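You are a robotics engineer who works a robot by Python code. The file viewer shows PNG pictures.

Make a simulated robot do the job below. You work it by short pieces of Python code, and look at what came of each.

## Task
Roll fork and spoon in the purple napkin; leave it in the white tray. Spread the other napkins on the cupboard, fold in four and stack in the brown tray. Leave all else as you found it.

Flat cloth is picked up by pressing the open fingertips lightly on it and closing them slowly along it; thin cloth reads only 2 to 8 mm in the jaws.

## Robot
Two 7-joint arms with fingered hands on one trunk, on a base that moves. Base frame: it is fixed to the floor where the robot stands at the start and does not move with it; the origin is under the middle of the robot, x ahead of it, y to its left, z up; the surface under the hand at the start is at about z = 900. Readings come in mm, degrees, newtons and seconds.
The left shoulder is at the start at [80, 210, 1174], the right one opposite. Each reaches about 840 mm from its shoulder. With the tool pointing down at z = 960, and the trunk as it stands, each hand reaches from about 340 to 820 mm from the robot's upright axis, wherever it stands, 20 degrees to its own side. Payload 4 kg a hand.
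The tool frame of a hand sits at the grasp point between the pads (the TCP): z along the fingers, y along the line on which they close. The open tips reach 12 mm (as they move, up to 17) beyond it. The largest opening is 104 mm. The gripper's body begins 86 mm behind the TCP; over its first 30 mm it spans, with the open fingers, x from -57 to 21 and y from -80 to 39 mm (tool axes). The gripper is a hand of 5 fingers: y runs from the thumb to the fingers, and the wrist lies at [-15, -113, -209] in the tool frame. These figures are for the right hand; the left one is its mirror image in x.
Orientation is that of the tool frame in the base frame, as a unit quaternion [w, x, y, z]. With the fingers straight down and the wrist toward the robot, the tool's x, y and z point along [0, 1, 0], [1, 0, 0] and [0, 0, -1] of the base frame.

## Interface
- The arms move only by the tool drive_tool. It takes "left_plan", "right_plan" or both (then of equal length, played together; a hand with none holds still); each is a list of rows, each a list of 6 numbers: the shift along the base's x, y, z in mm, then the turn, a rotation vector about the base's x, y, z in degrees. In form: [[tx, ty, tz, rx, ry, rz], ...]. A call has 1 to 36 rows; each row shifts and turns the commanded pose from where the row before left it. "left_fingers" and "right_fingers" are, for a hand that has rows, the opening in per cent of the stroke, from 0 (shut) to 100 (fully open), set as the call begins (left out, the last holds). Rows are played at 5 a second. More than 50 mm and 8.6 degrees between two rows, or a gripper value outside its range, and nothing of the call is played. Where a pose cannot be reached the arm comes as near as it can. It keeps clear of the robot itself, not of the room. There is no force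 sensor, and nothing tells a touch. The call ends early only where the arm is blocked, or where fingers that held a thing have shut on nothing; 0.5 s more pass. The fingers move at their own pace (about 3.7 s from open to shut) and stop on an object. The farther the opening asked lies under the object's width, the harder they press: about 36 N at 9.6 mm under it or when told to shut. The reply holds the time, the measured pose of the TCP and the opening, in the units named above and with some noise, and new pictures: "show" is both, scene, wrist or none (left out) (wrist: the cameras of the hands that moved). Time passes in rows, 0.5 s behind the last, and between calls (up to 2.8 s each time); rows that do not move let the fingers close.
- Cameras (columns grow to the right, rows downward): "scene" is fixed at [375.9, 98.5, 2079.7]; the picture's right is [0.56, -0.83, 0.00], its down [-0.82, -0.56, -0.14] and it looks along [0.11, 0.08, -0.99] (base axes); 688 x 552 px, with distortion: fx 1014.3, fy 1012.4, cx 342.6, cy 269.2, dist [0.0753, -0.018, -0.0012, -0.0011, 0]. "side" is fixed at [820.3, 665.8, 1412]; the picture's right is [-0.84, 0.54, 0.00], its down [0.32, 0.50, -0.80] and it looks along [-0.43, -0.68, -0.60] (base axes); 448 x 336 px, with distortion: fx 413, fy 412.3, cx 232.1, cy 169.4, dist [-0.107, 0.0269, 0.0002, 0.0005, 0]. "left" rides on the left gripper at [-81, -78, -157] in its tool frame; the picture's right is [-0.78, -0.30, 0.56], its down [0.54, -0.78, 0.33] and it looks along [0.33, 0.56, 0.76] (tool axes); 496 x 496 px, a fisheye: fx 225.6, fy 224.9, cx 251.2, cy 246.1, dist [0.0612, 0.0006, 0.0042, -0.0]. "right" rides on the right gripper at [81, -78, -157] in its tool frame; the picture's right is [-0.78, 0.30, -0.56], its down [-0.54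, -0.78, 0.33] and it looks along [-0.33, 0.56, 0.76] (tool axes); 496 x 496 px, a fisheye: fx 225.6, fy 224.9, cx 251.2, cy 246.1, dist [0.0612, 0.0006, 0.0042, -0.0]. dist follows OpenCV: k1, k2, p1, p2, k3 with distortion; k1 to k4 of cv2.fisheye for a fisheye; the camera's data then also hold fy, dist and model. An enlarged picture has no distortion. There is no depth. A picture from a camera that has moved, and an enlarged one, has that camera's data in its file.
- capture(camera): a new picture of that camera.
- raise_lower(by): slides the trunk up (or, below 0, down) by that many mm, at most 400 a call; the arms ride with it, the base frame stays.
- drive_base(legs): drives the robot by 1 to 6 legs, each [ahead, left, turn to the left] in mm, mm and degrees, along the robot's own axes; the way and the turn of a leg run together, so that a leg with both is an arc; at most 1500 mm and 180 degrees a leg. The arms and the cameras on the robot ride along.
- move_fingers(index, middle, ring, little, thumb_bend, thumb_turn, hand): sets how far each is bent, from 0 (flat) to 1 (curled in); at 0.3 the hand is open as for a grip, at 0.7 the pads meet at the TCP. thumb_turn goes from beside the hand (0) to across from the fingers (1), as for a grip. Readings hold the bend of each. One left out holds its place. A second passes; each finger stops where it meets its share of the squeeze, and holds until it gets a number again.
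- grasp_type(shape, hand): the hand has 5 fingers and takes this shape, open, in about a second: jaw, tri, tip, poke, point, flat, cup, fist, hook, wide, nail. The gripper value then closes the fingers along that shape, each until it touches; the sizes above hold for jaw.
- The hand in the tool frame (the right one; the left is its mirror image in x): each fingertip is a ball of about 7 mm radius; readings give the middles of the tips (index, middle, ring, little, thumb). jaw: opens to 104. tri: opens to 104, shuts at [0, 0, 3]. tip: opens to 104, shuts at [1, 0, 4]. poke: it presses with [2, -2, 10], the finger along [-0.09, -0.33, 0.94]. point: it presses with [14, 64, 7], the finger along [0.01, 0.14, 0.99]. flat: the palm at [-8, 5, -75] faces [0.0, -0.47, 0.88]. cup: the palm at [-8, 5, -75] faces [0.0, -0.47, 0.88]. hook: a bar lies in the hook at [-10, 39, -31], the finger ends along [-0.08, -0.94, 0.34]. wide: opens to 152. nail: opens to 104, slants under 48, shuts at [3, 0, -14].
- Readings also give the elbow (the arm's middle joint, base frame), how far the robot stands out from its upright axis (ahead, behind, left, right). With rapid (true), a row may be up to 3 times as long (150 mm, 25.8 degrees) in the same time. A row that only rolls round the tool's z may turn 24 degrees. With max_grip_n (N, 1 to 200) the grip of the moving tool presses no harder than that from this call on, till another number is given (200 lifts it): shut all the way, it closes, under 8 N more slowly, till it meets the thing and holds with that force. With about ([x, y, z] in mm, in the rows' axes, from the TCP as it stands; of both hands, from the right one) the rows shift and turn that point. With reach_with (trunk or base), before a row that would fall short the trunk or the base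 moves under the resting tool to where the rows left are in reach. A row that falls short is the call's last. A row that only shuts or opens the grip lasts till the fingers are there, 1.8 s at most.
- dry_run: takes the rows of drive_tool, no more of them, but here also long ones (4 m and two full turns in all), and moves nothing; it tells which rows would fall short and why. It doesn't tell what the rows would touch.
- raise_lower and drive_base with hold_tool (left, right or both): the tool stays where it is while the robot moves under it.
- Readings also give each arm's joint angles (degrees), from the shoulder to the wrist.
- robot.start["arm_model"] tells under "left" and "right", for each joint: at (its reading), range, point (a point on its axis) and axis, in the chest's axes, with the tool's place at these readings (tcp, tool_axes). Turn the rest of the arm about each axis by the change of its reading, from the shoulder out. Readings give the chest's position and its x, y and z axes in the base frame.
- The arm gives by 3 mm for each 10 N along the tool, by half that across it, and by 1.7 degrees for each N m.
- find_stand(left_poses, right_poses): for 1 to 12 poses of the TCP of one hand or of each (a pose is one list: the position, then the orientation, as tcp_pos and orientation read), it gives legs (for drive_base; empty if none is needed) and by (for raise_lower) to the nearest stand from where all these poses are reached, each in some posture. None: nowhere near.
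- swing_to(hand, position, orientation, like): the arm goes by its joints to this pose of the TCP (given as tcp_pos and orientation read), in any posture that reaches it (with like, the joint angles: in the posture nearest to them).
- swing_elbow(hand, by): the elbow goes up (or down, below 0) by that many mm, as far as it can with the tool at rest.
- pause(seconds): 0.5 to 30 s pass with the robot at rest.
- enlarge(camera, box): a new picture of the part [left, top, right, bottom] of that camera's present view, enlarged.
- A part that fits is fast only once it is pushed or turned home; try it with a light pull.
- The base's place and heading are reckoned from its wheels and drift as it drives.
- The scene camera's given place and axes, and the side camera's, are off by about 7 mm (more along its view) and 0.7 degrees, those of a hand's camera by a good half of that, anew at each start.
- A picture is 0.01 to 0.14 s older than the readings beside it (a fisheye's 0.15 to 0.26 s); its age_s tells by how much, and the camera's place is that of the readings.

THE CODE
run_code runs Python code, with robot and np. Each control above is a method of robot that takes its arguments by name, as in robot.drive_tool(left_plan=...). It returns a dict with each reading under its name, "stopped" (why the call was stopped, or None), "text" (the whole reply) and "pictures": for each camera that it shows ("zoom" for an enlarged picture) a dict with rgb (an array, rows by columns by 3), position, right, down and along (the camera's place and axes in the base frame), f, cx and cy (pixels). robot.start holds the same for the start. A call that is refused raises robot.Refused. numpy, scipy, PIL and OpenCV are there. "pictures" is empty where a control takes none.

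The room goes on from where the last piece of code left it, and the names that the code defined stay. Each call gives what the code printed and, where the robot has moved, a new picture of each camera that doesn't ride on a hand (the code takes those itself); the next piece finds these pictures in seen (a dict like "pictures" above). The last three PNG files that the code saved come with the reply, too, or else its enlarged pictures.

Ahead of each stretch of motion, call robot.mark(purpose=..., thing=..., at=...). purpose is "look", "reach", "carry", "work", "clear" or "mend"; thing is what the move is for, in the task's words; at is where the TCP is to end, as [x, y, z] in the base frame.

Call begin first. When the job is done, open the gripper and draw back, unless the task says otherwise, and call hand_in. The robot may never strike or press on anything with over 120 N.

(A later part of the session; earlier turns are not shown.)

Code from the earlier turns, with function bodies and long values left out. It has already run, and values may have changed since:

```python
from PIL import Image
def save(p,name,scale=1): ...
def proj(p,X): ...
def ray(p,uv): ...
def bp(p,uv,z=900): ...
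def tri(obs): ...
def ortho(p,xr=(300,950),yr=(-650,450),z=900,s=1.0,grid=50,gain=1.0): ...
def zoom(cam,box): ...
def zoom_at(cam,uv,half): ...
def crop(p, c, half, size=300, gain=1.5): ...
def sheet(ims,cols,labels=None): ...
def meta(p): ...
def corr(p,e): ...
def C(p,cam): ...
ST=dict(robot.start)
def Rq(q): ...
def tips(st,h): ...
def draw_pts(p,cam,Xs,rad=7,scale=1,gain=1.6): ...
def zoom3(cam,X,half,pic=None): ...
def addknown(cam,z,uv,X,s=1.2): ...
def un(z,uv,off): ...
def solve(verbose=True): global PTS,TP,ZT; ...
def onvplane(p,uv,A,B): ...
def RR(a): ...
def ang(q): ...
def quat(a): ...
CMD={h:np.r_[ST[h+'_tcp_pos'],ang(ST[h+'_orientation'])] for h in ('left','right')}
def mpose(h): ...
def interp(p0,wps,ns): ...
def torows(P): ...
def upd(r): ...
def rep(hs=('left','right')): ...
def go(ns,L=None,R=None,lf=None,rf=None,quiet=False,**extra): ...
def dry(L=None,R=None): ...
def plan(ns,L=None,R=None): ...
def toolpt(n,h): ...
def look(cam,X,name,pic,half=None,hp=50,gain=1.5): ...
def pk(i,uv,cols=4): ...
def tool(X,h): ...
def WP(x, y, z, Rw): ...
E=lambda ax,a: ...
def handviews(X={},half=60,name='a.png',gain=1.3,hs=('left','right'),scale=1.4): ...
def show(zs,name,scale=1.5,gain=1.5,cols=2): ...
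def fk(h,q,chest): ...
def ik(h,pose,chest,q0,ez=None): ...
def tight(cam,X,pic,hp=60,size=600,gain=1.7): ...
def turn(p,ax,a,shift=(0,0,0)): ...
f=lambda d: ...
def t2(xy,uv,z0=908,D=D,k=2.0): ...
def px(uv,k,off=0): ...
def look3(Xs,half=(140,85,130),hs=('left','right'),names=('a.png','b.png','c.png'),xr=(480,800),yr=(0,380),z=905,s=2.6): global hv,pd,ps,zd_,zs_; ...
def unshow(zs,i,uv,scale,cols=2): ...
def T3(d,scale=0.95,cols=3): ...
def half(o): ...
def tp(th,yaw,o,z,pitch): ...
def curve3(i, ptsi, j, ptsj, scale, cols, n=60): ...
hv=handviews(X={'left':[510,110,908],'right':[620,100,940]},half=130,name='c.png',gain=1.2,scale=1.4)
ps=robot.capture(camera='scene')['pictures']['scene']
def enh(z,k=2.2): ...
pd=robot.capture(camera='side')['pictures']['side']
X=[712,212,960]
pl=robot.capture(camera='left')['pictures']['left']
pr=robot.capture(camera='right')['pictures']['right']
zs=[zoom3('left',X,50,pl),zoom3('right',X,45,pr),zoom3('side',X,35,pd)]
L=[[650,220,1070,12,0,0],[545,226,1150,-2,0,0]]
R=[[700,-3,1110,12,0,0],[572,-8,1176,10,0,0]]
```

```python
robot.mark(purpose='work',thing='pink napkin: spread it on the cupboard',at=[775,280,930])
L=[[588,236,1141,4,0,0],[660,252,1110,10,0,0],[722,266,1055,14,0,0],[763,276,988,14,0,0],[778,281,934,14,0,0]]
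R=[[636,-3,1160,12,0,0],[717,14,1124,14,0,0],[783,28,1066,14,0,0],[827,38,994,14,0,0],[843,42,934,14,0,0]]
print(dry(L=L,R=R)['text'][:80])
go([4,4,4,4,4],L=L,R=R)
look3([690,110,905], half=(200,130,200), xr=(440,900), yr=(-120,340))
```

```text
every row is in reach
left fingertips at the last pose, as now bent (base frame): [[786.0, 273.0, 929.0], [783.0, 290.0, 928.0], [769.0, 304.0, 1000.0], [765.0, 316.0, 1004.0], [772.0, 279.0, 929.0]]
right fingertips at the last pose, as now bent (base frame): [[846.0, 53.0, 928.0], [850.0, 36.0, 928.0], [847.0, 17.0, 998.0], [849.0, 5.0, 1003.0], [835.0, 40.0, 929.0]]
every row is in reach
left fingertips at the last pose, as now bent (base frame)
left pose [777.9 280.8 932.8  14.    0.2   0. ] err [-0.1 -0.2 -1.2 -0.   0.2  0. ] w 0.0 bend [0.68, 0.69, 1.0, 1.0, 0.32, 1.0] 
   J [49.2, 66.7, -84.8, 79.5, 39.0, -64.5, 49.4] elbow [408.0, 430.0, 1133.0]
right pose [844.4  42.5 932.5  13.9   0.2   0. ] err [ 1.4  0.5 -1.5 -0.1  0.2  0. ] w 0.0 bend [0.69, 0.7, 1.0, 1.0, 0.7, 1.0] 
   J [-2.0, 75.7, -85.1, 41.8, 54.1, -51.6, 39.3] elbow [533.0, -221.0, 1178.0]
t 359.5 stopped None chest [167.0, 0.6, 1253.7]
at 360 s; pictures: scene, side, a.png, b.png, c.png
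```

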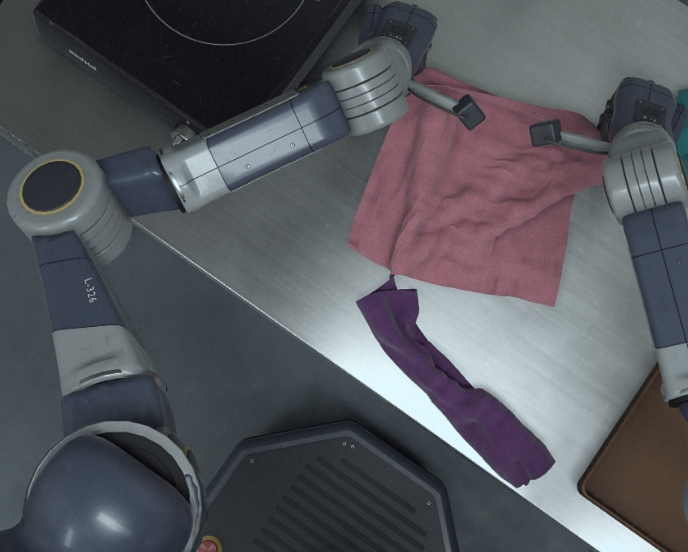

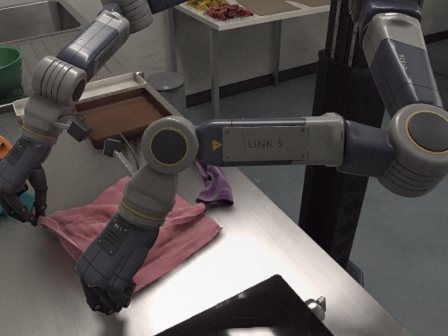

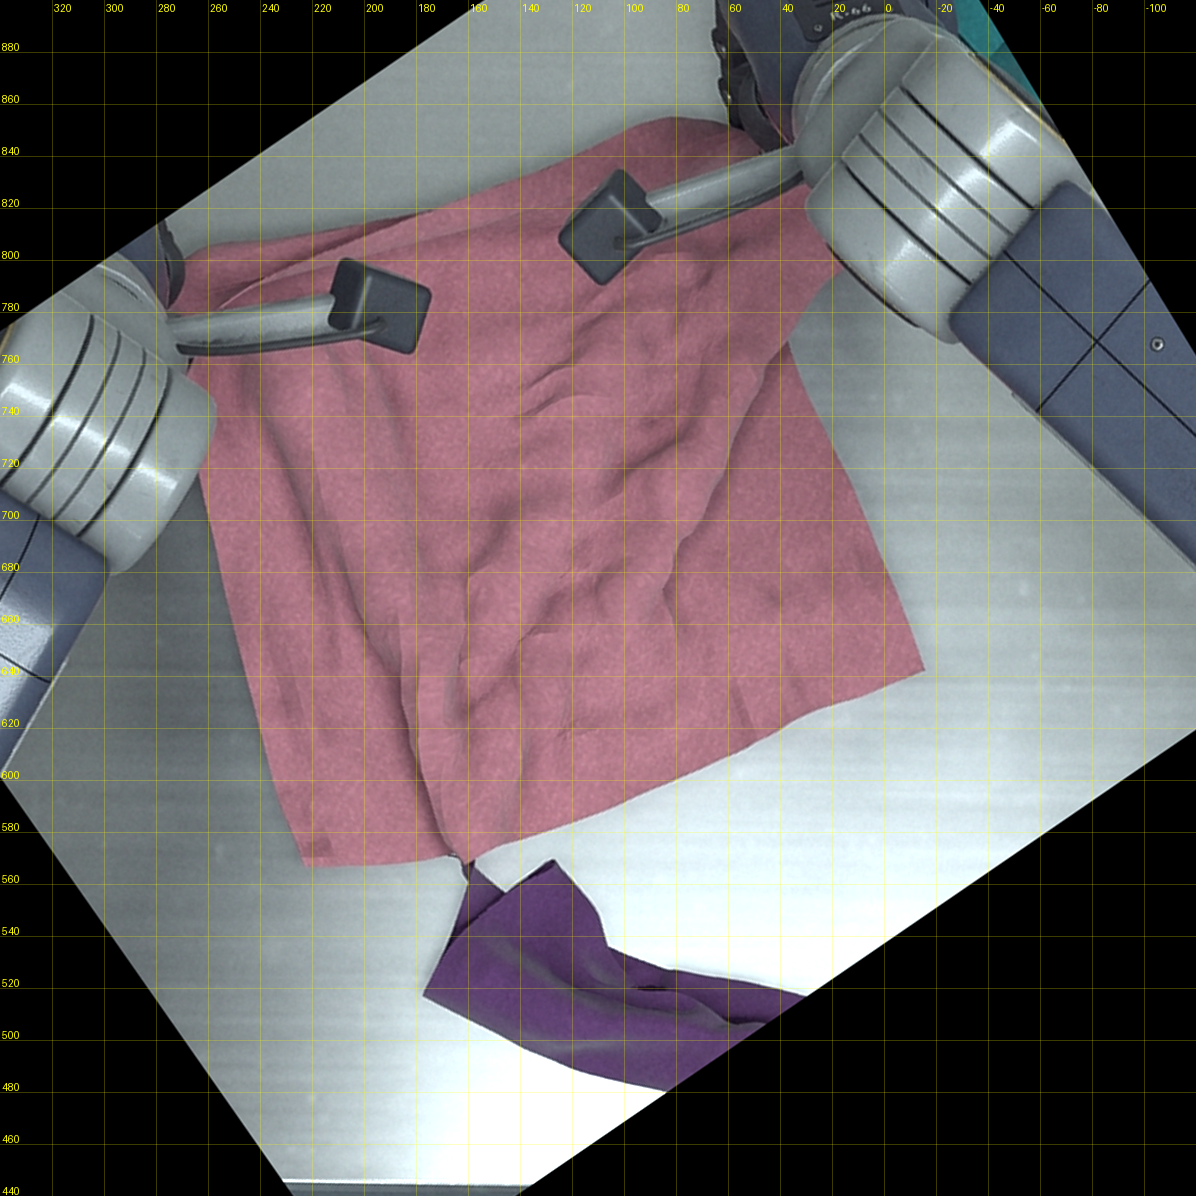

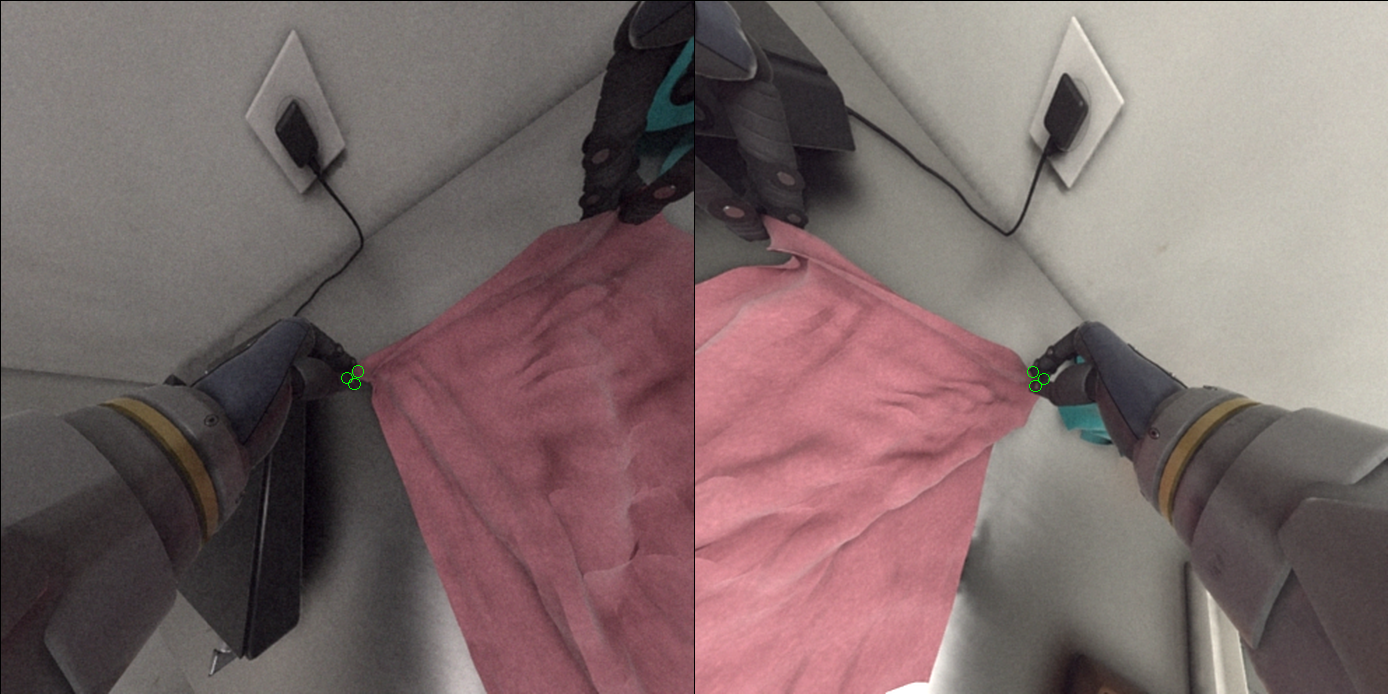

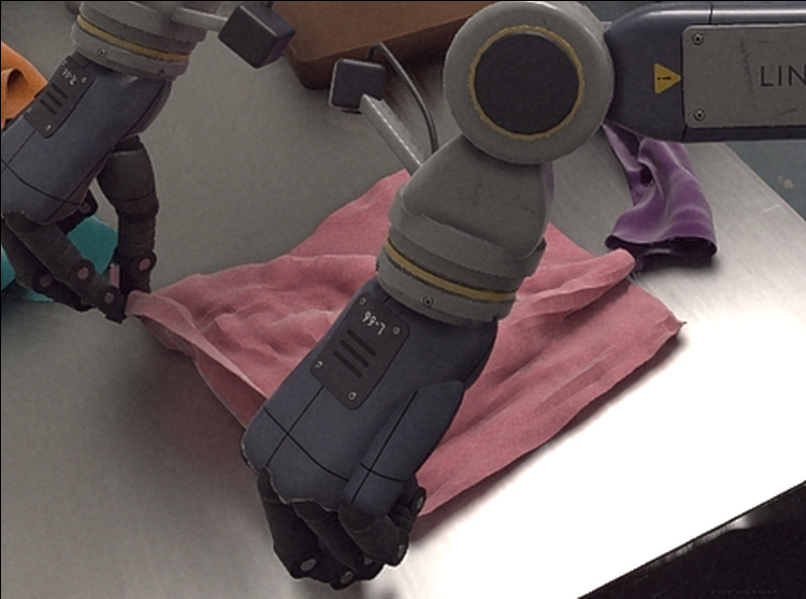

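```python
pl=robot.capture(camera='left')['pictures']['left']; pr=robot.capture(camera='right')['pictures']['right']
XH=[778,255,920]; XK=[830,45,920]
zs=[zoom3('left',XH,55,pl),zoom3('right',XH,40,pr),zoom3('scene',XH,55,ps),zoom3('right',XK,60,pr),zoom3('left',XK,45,pl),zoom3('side',XK,35,pd)]
cs=[C(z,c) for z,c in zip(zs,['left','right','scene','right','left','side'])]
show(zs,'a.png',0.95,1.7,3)
zl=zoom3('scene',[560,160,905],35,ps); zl2=zoom3('side',[560,160,905],25,pd); show([zl,zl2],'b.png',1.0,1.7,2)
```

```text
at 360 s; pictures: a.png, b.png
```

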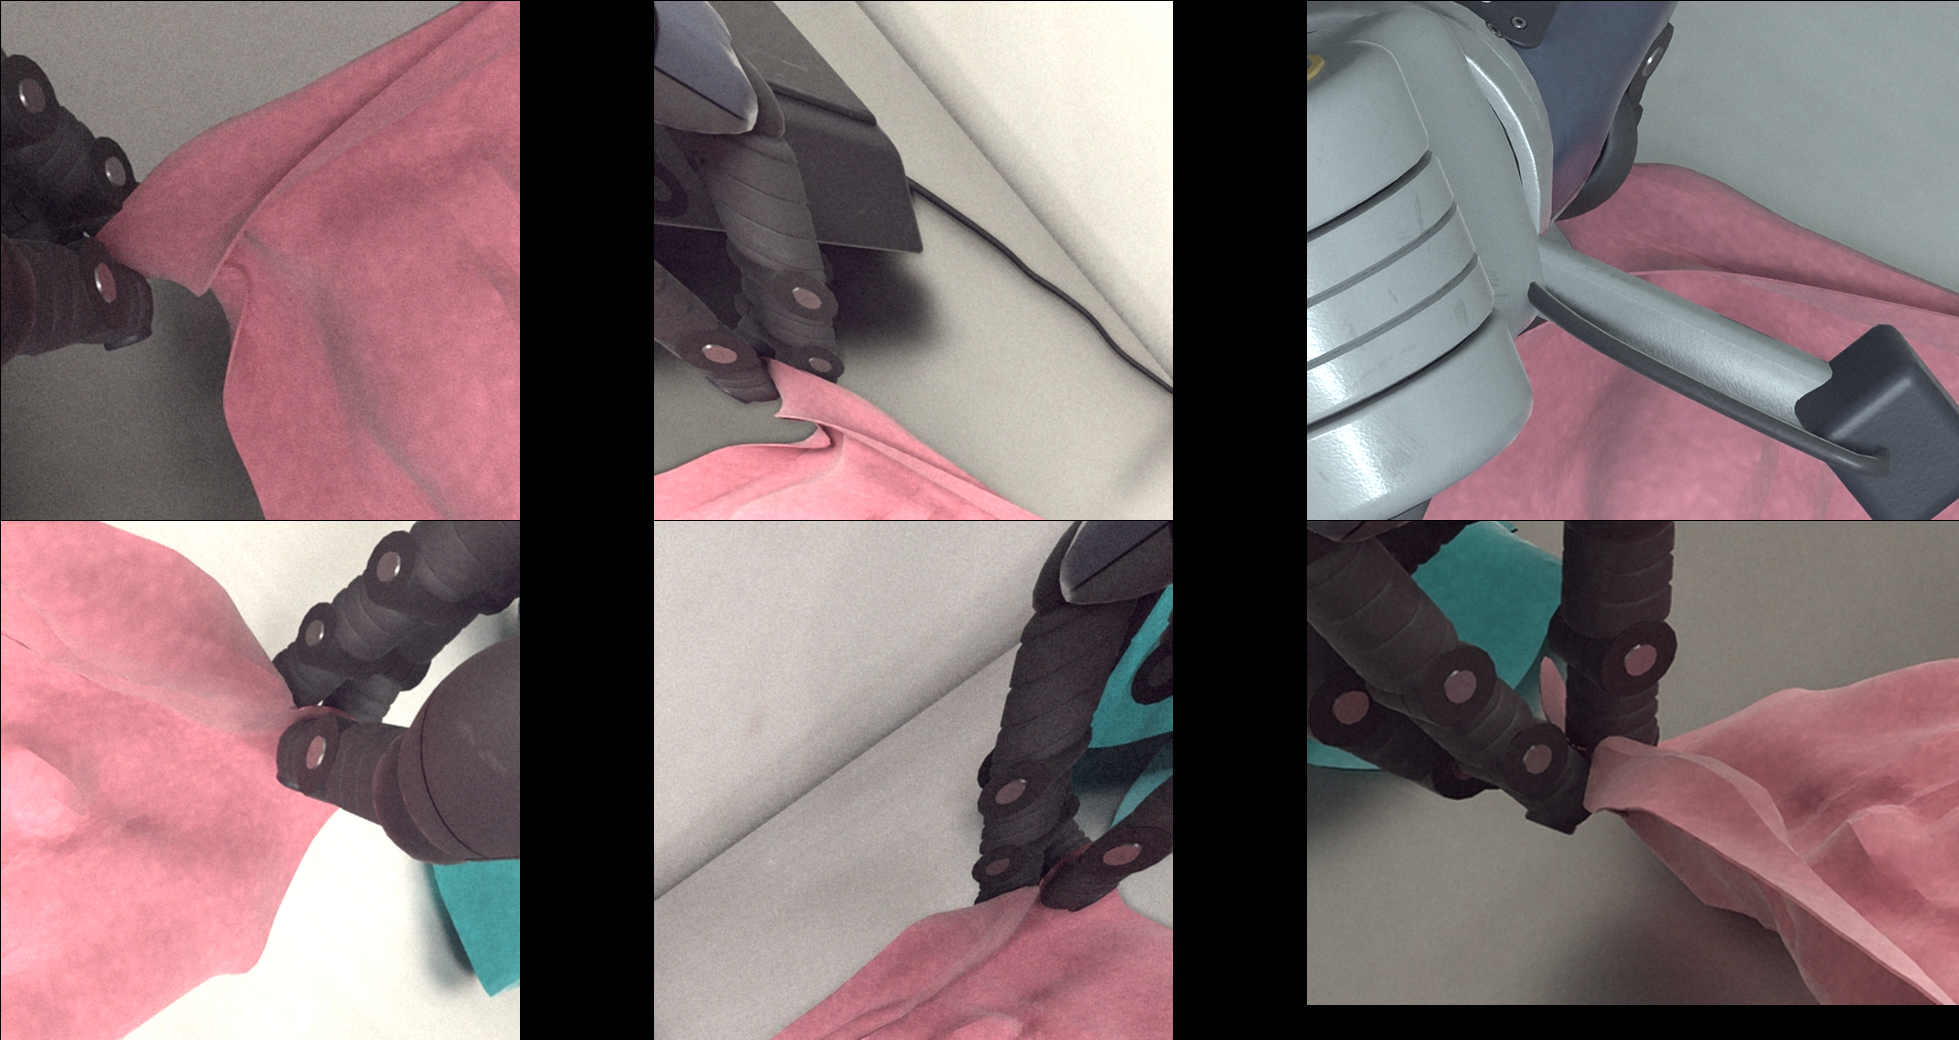

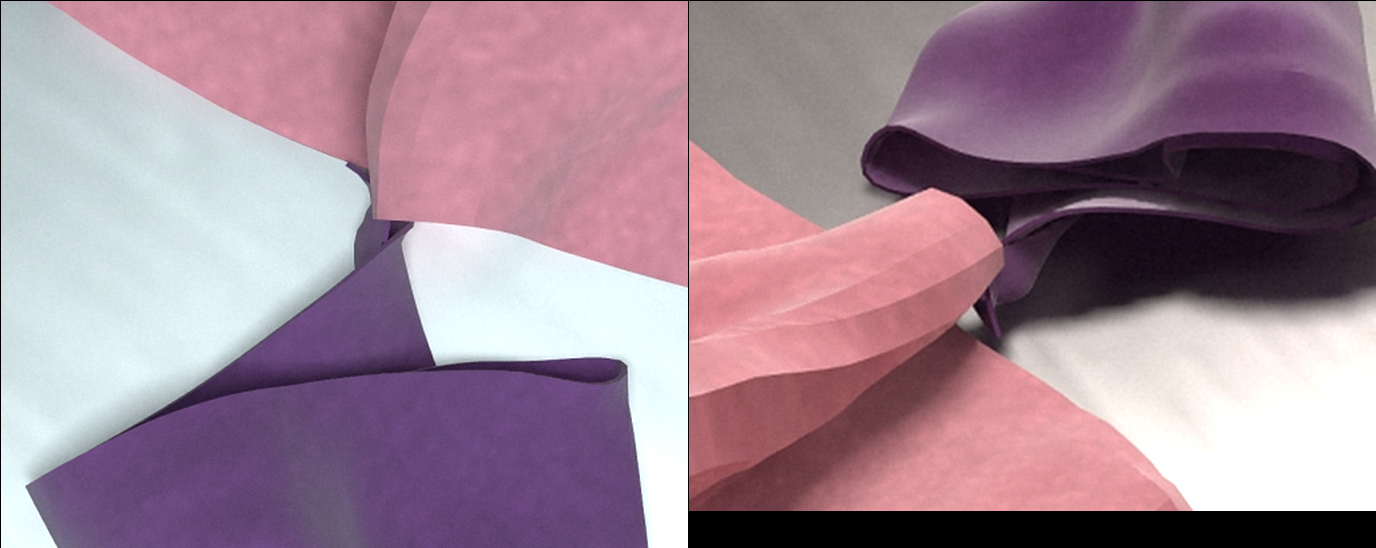

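```python
print(T3({0:(203,295),1:(778,415)}))
print(T3({0:(228,265),1:(828,437)}))
print(T3({0:(232,340),1:(800,440)}))
XH=[778,258,918]
zs=[zoom3('left',XH,32,pl),zoom3('right',XH,22,pr),zoom3('side',[790,230,915],35,pd)]
cs=[C(z,c) for z,c in zip(zs,['left','right','side'])]
ims=[Image.fromarray(np.array(enh(z))) if not isinstance(enh(z),dict) else None for z in zs[:1]]
show(zs,'a.png',1.3,1.5,3)
```

```text
(array([767.3, 259.5, 932.5]), [0.1, 0.1])
(array([775.9, 260.4, 916.2]), [0.5, 0.5])
(array([766. , 266.7, 908.8]), [2.3, 2.3])
at 360 s; pictures: a.png
```

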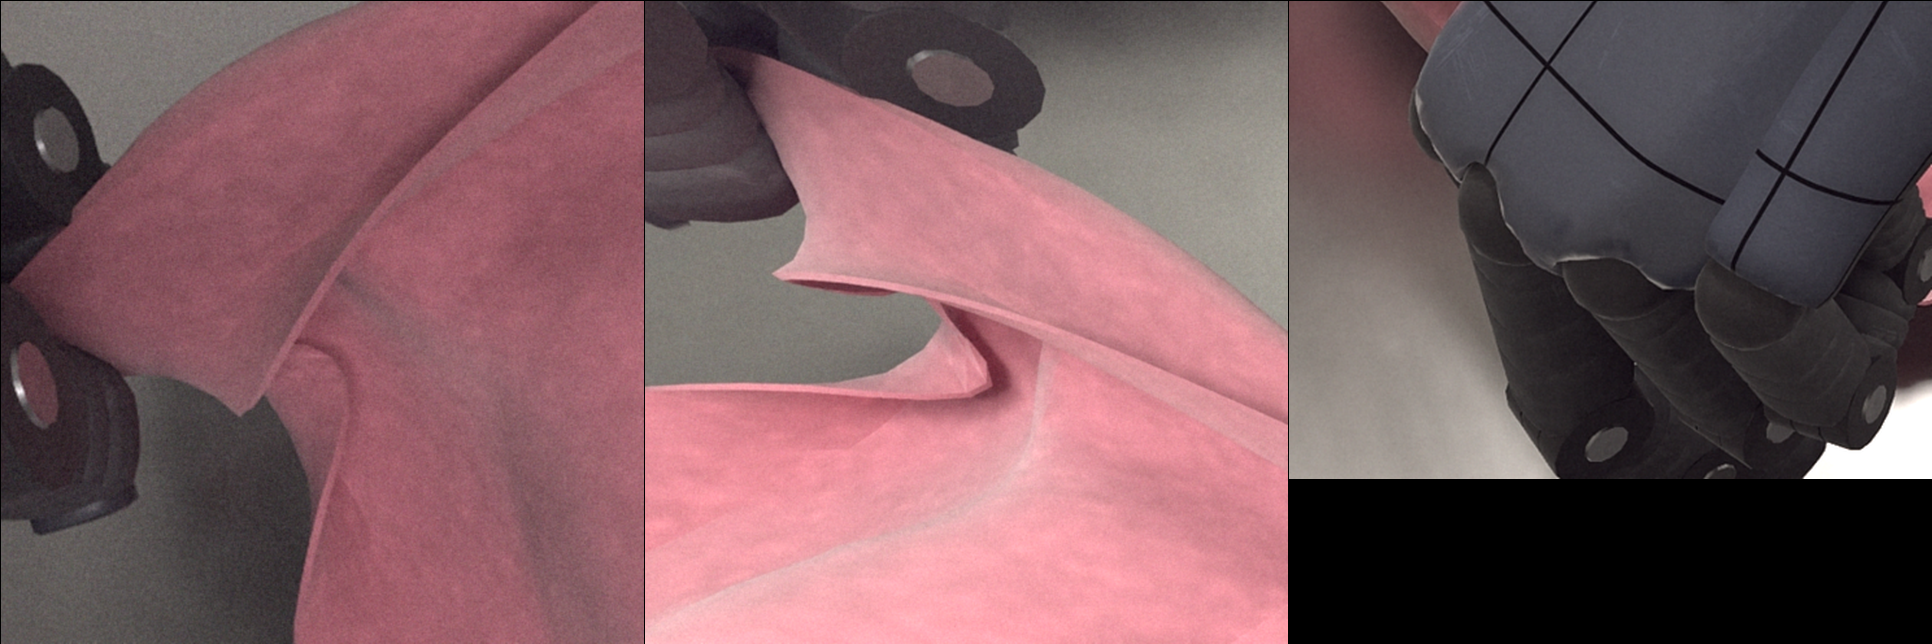

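```python
L=[[806,284,924,-18,0,0]]; R=[[852,38,922,14,0,0]]
print(dry(L=L,R=R)['text'][:30])
go([6],L=L,R=R)
look3([690,110,905], half=(200,130,200), xr=(440,900), yr=(-120,340))
XH=[795,262,918]
zs=[zoom3('left',XH,45,hv['left_full']),zoom3('right',XH,30,hv['right_full'])]
cs=[C(z,c) for z,c in zip(zs,['left','right'])]
show(zs,'b.png',1.3,1.5,3)
```

```text
every row is in reach
left fingertips at the last pose, as now bent (base frame): [[809.0, 274.0, 919.0], [815.0, 290.0, 918.0], [810.0, 309.0, 990.0], [813.0, 321.0, 994.0], [800.0, 286.0, 919.0]]
right fingertips at the last pose, as now bent (base frame): [[855.0, 49.0, 917.0], [859.0, 32.0, 916.0], [856.0, 13.0, 986.0], [858.0, 1.0, 991.0], [844.0, 36.0, 917.0]]
every row is in reach
left fin
left pose [807.  282.9 923.6 -18.    0.2  -0. ] err [ 1.  -1.1 -0.4  0.   0.2 -0. ] w 0.0 bend [0.67, 0.69, 1.0, 1.0, 0.32, 1.0] 
   J [48.0, 68.8, -82.5, 64.3, 69.4, -50.3, -3.0] elbow [416.0, 429.0, 1142.0]
right pose [853.5  38.8 920.2  13.8   0.1   0.1] err [ 1.5  0.8 -1.8 -0.2  0.1  0.1] w 0.0 bend [0.69, 0.7, 1.0, 1.0, 0.7, 1.0] 
   J [-3.3, 74.8, -84.3, 37.6, 55.0, -49.4, 36.6] elbow [532.0, -215.0, 1172.0]
t 361.0 stopped None chest [167.5, 0.8, 1252.7]
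at 361 s; pictures: scene, side, a.png, c.png, b.png
```

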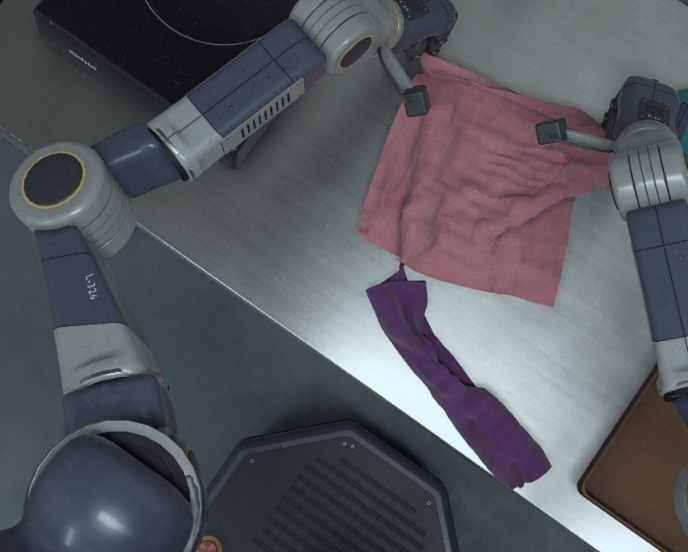

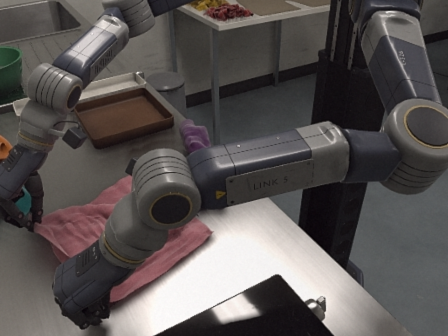

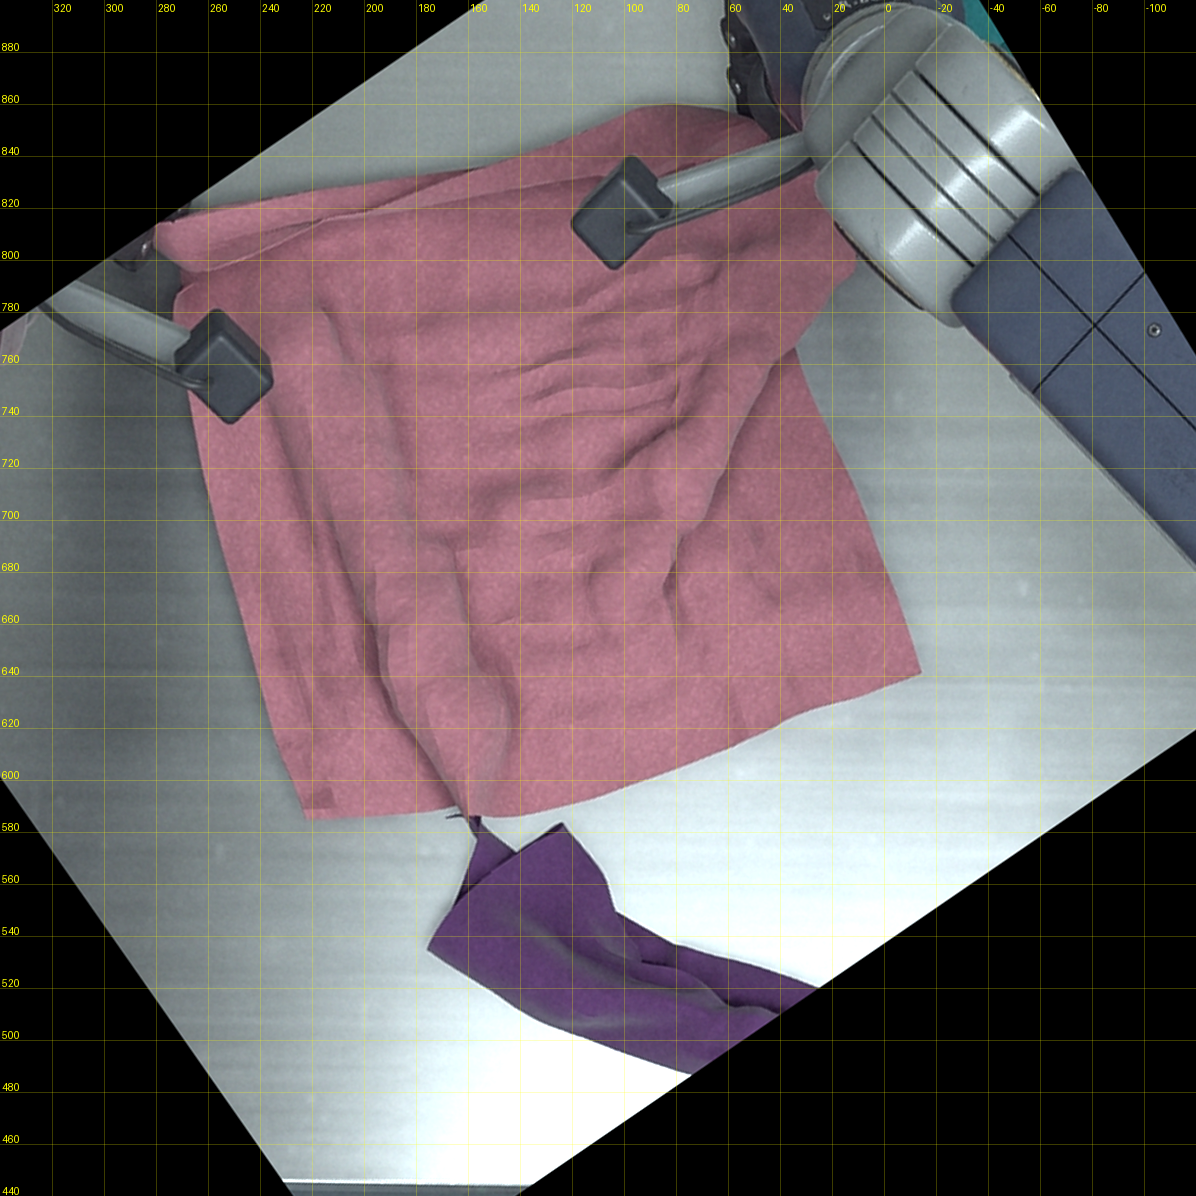

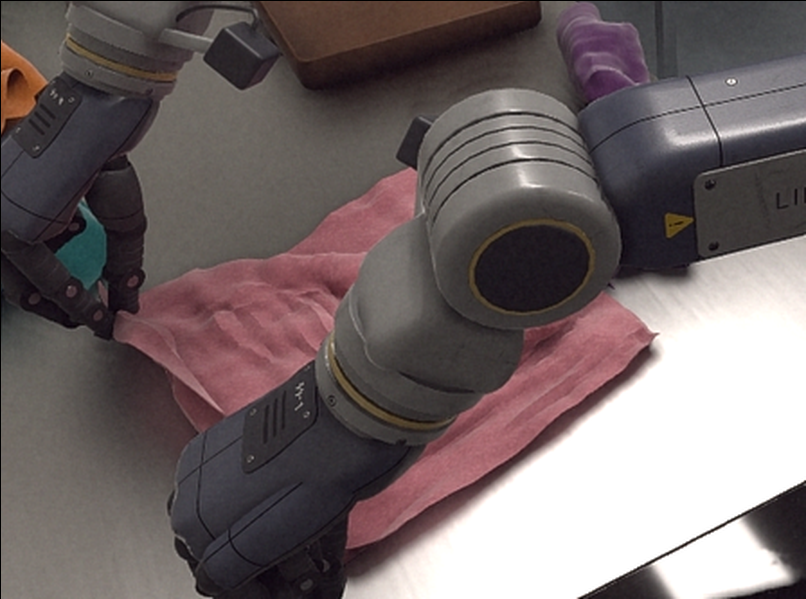

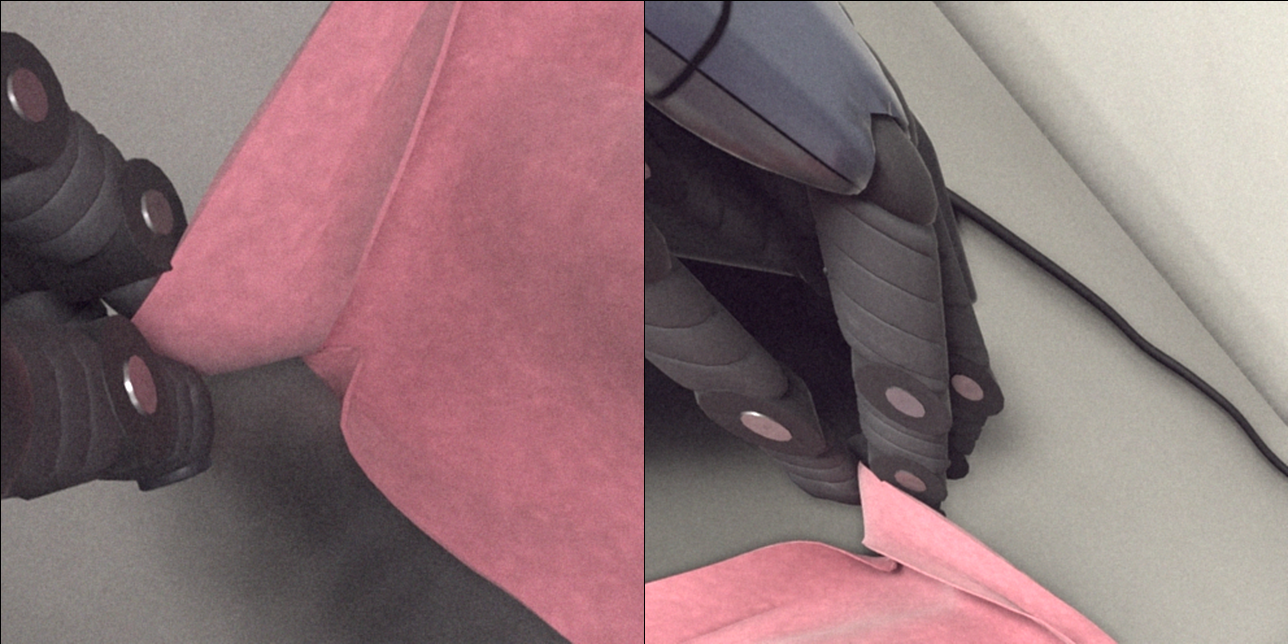

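```python
robot.mark(purpose='work',thing='pink napkin: smooth it flat along one diagonal',at=[652,-14,910])
t1=tp((650,13),20,30,935,-0.5)
R=[[864,42,924,14,0,0],[866,43,958,14,0,0],[760,32,965,17,0,0],t1]
print(dry(R=R)['text'][:30])
go([5,2,4,4],R=R,rf=30)
look3([740,80,905], half=(200,130,200), xr=(440,900), yr=(-120,340))
```

```text
every row is in reach
right fingertips at the last pose, as now bent (base frame): [[674.0, 32.0, 929.0], [680.0, 16.0, 929.0], [678.0, -4.0, 999.0], [681.0, -16.0, 1004.0], [664.0, 18.0, 930.0]]
every row is in reach
right fi
right pose [673.2  21.1 933.7  19.6  -0.5   0.1] err [ 1.5  0.2 -1.3 -0.4 -0.   0.1] w 31.4 bend [0.58, 0.58, 0.95, 0.96, 0.58, 1.0] 
   J [19.7, 71.5, -95.5, 92.7, 38.0, -65.7, 63.3] elbow [504.0, -326.0, 1159.0]
t 364.7 stopped None chest [166.7, 0.4, 1252.6]
at 365 s; pictures: scene, side, a.png, b.png, c.png
```

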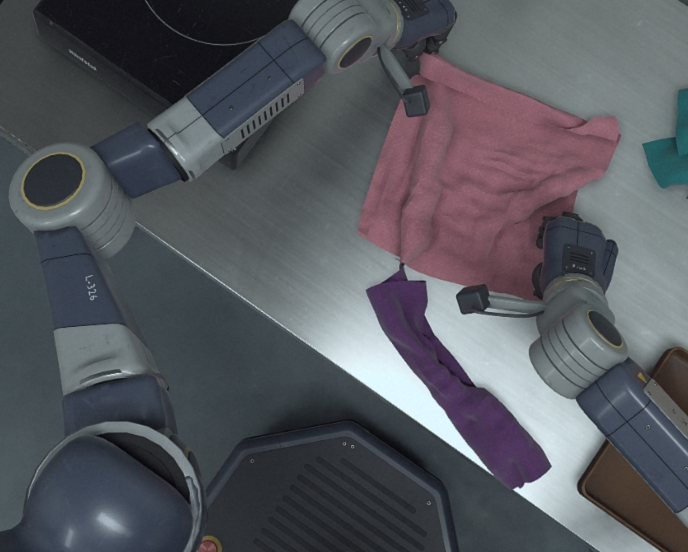

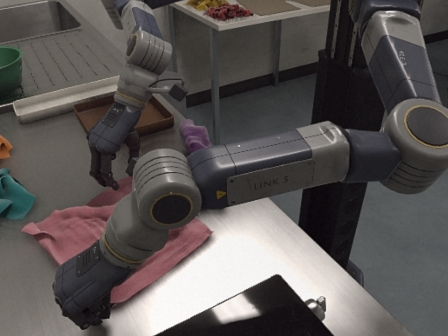

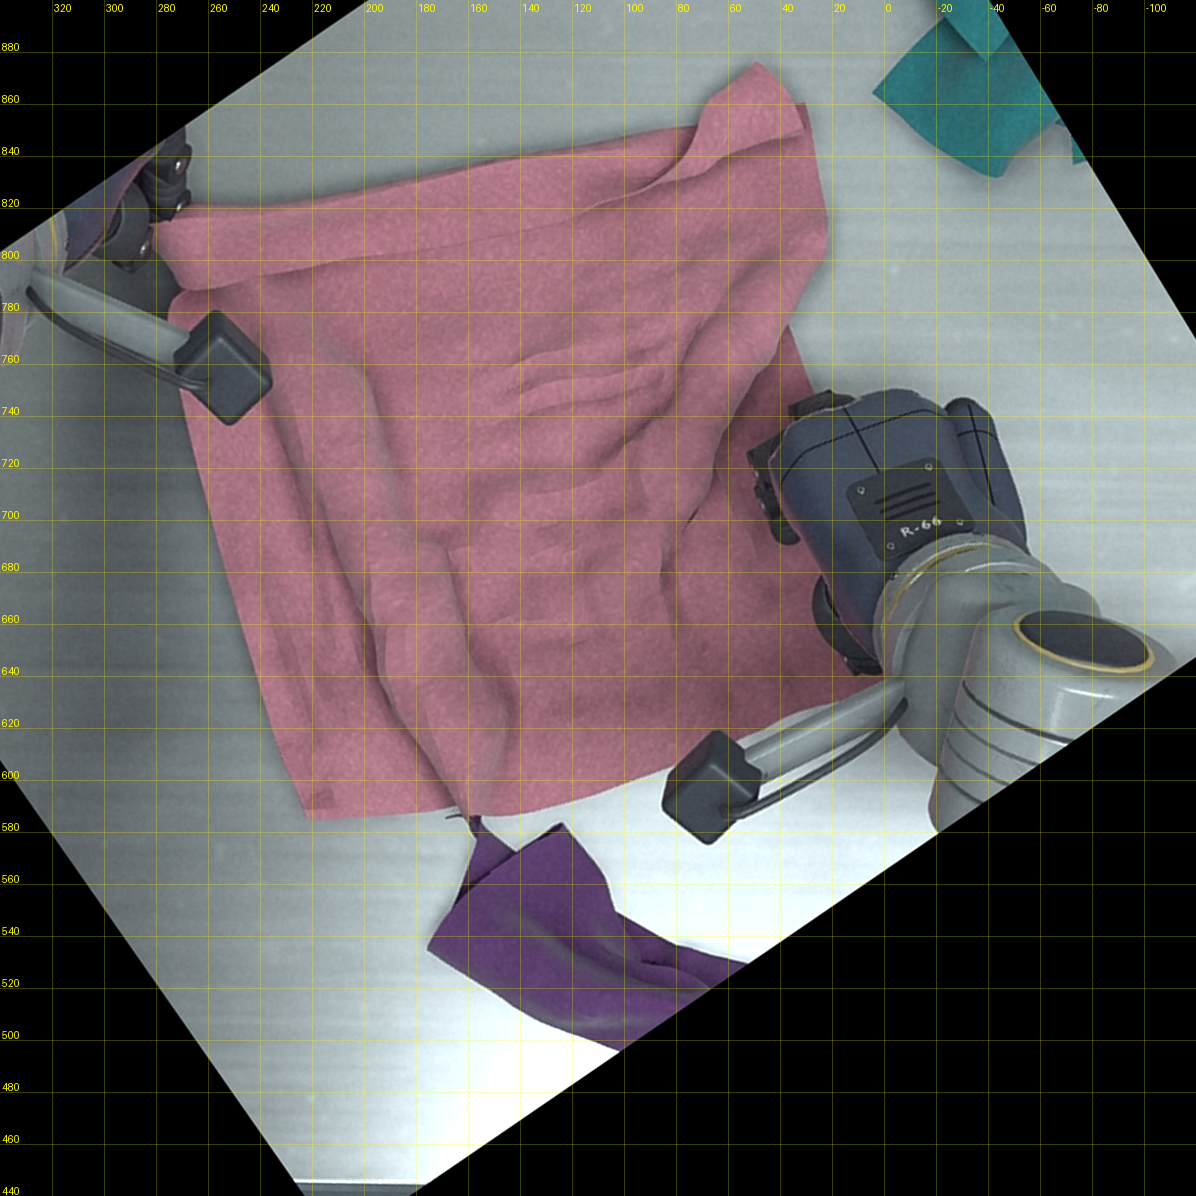

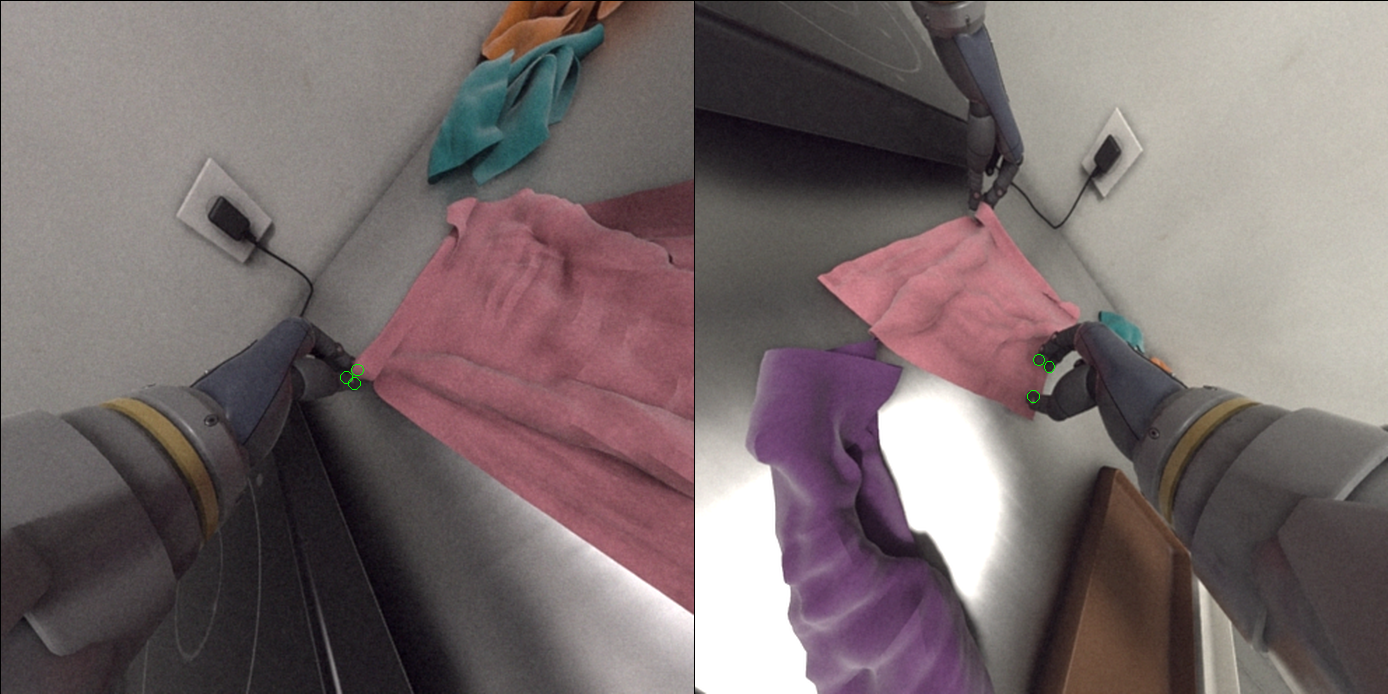

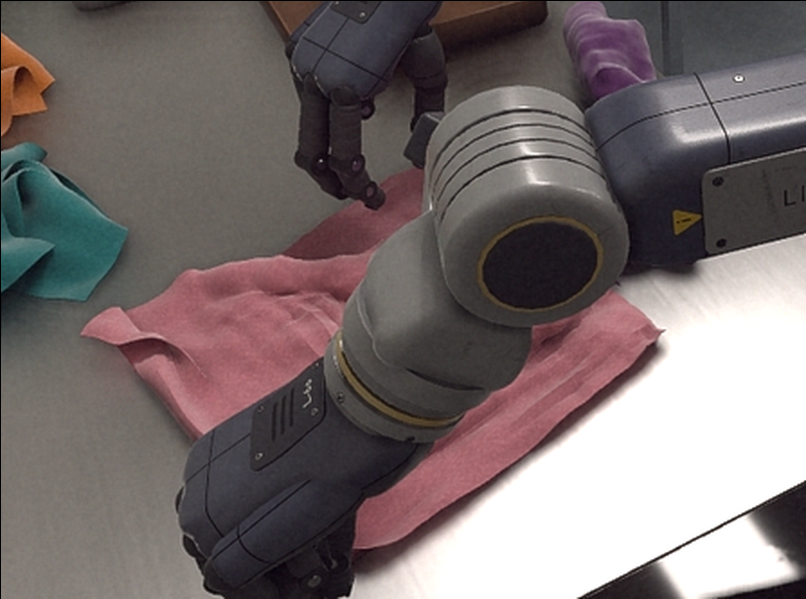

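```python
a=tp((649,12),20,30,909.8,-0.5); b=tp((625,-24),15,30,909.8,-0.5)
go([3,1,6],R=[[a[0],a[1],914,20,-0.5,0],a,b])
look3([740,80,905], half=(200,130,200), xr=(440,900), yr=(-120,340))
```

```text
right pose [649.6 -17.1 912.5  15.   -0.5   0.3] err [ 2.3  0.9  2.7 -0.  -0.   0.3] w 31.8 bend [0.58, 0.58, 0.95, 0.96, 0.58, 1.0] 
   J [27.5, 67.2, -99.8, 99.4, 31.2, -67.7, 68.8] elbow [479.0, -357.0, 1141.0]
t 367.2 stopped None chest [165.8, 0.3, 1253.8]
at 368 s; pictures: scene, side, a.png, b.png, c.png
```

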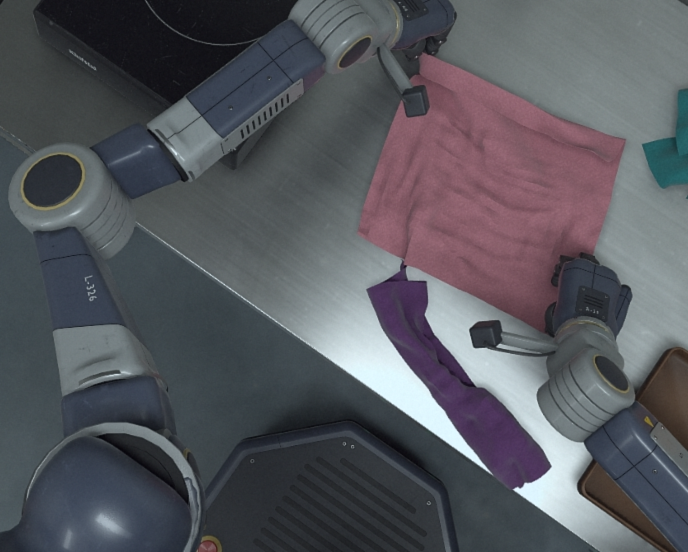

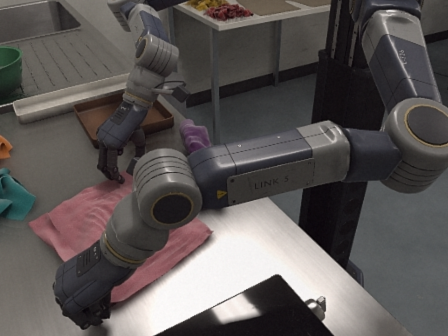

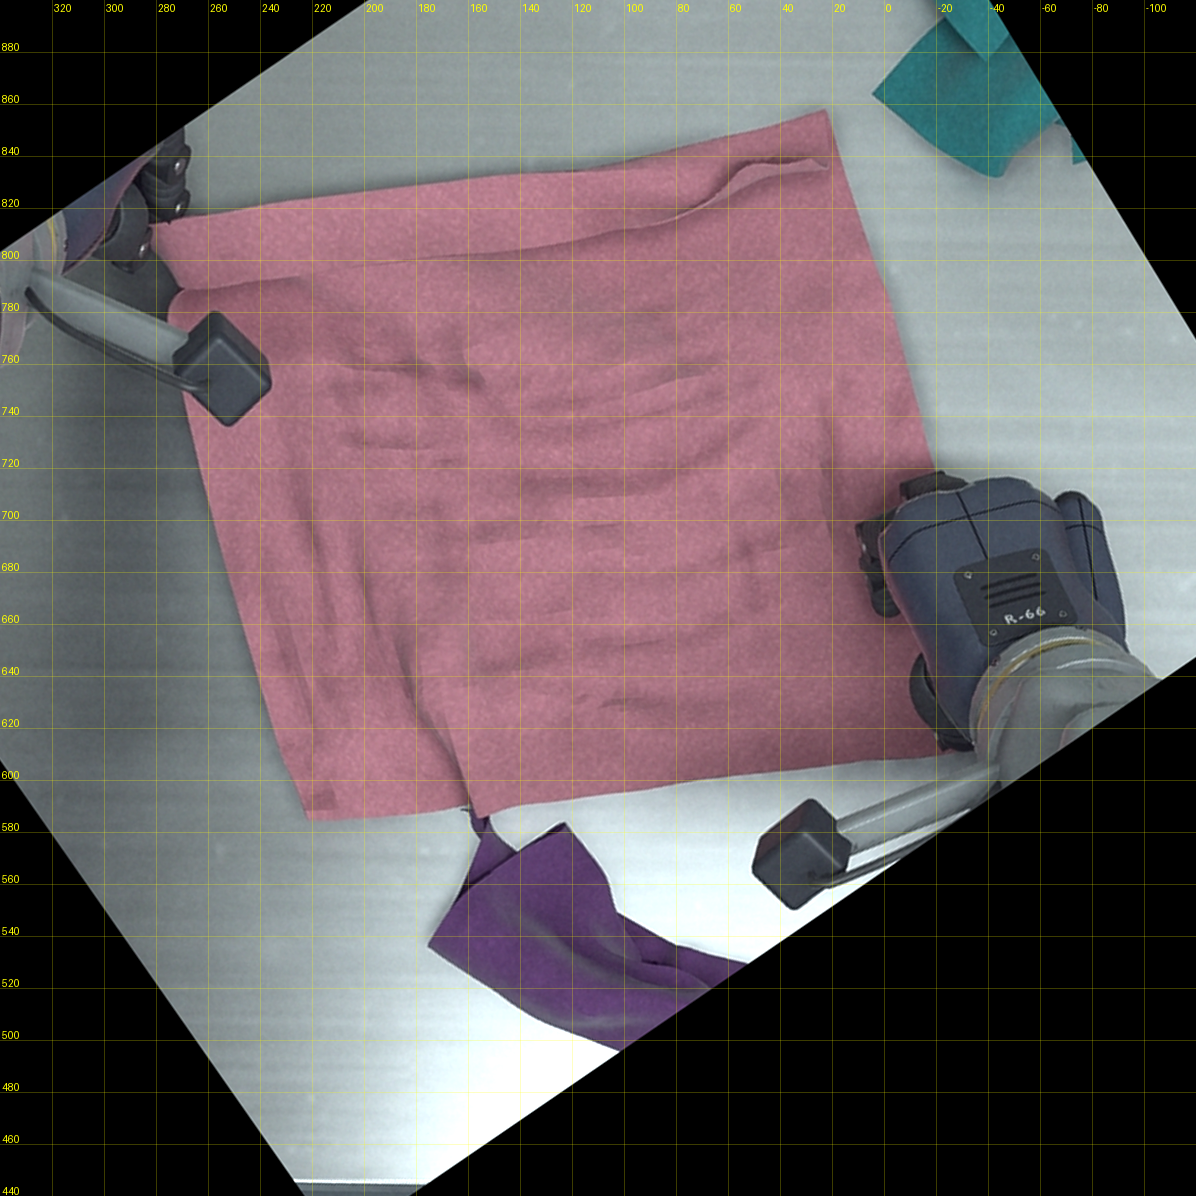

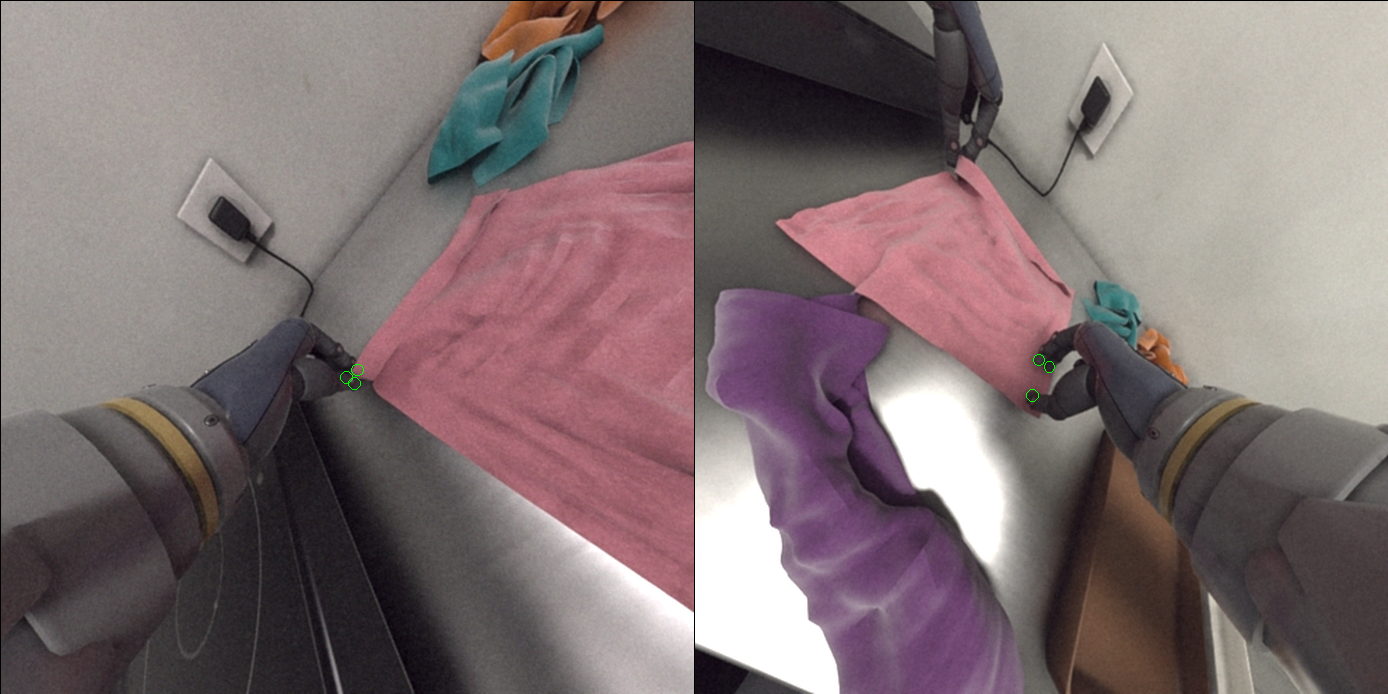

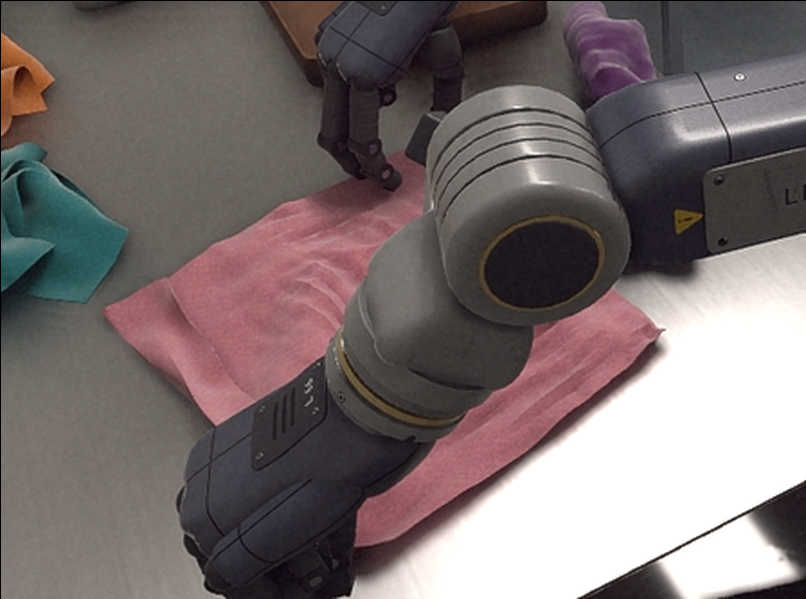

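```python
XK=[832,55,908]
pl,pr=hv['left_full'],hv['right_full']
zs=[zoom3('left',XK,36,pl),zoom3('right',XK,36,pr),zoom3('side',XK,35,pd),zoom3('scene',XK,55,ps)]
cs=[C(z,c) for z,c in zip(zs,['left','right','side','scene'])]
show([enh(z) for z in zs],'a.png',1.2,1.3,2)
```

```text
at 368 s; pictures: a.png
```

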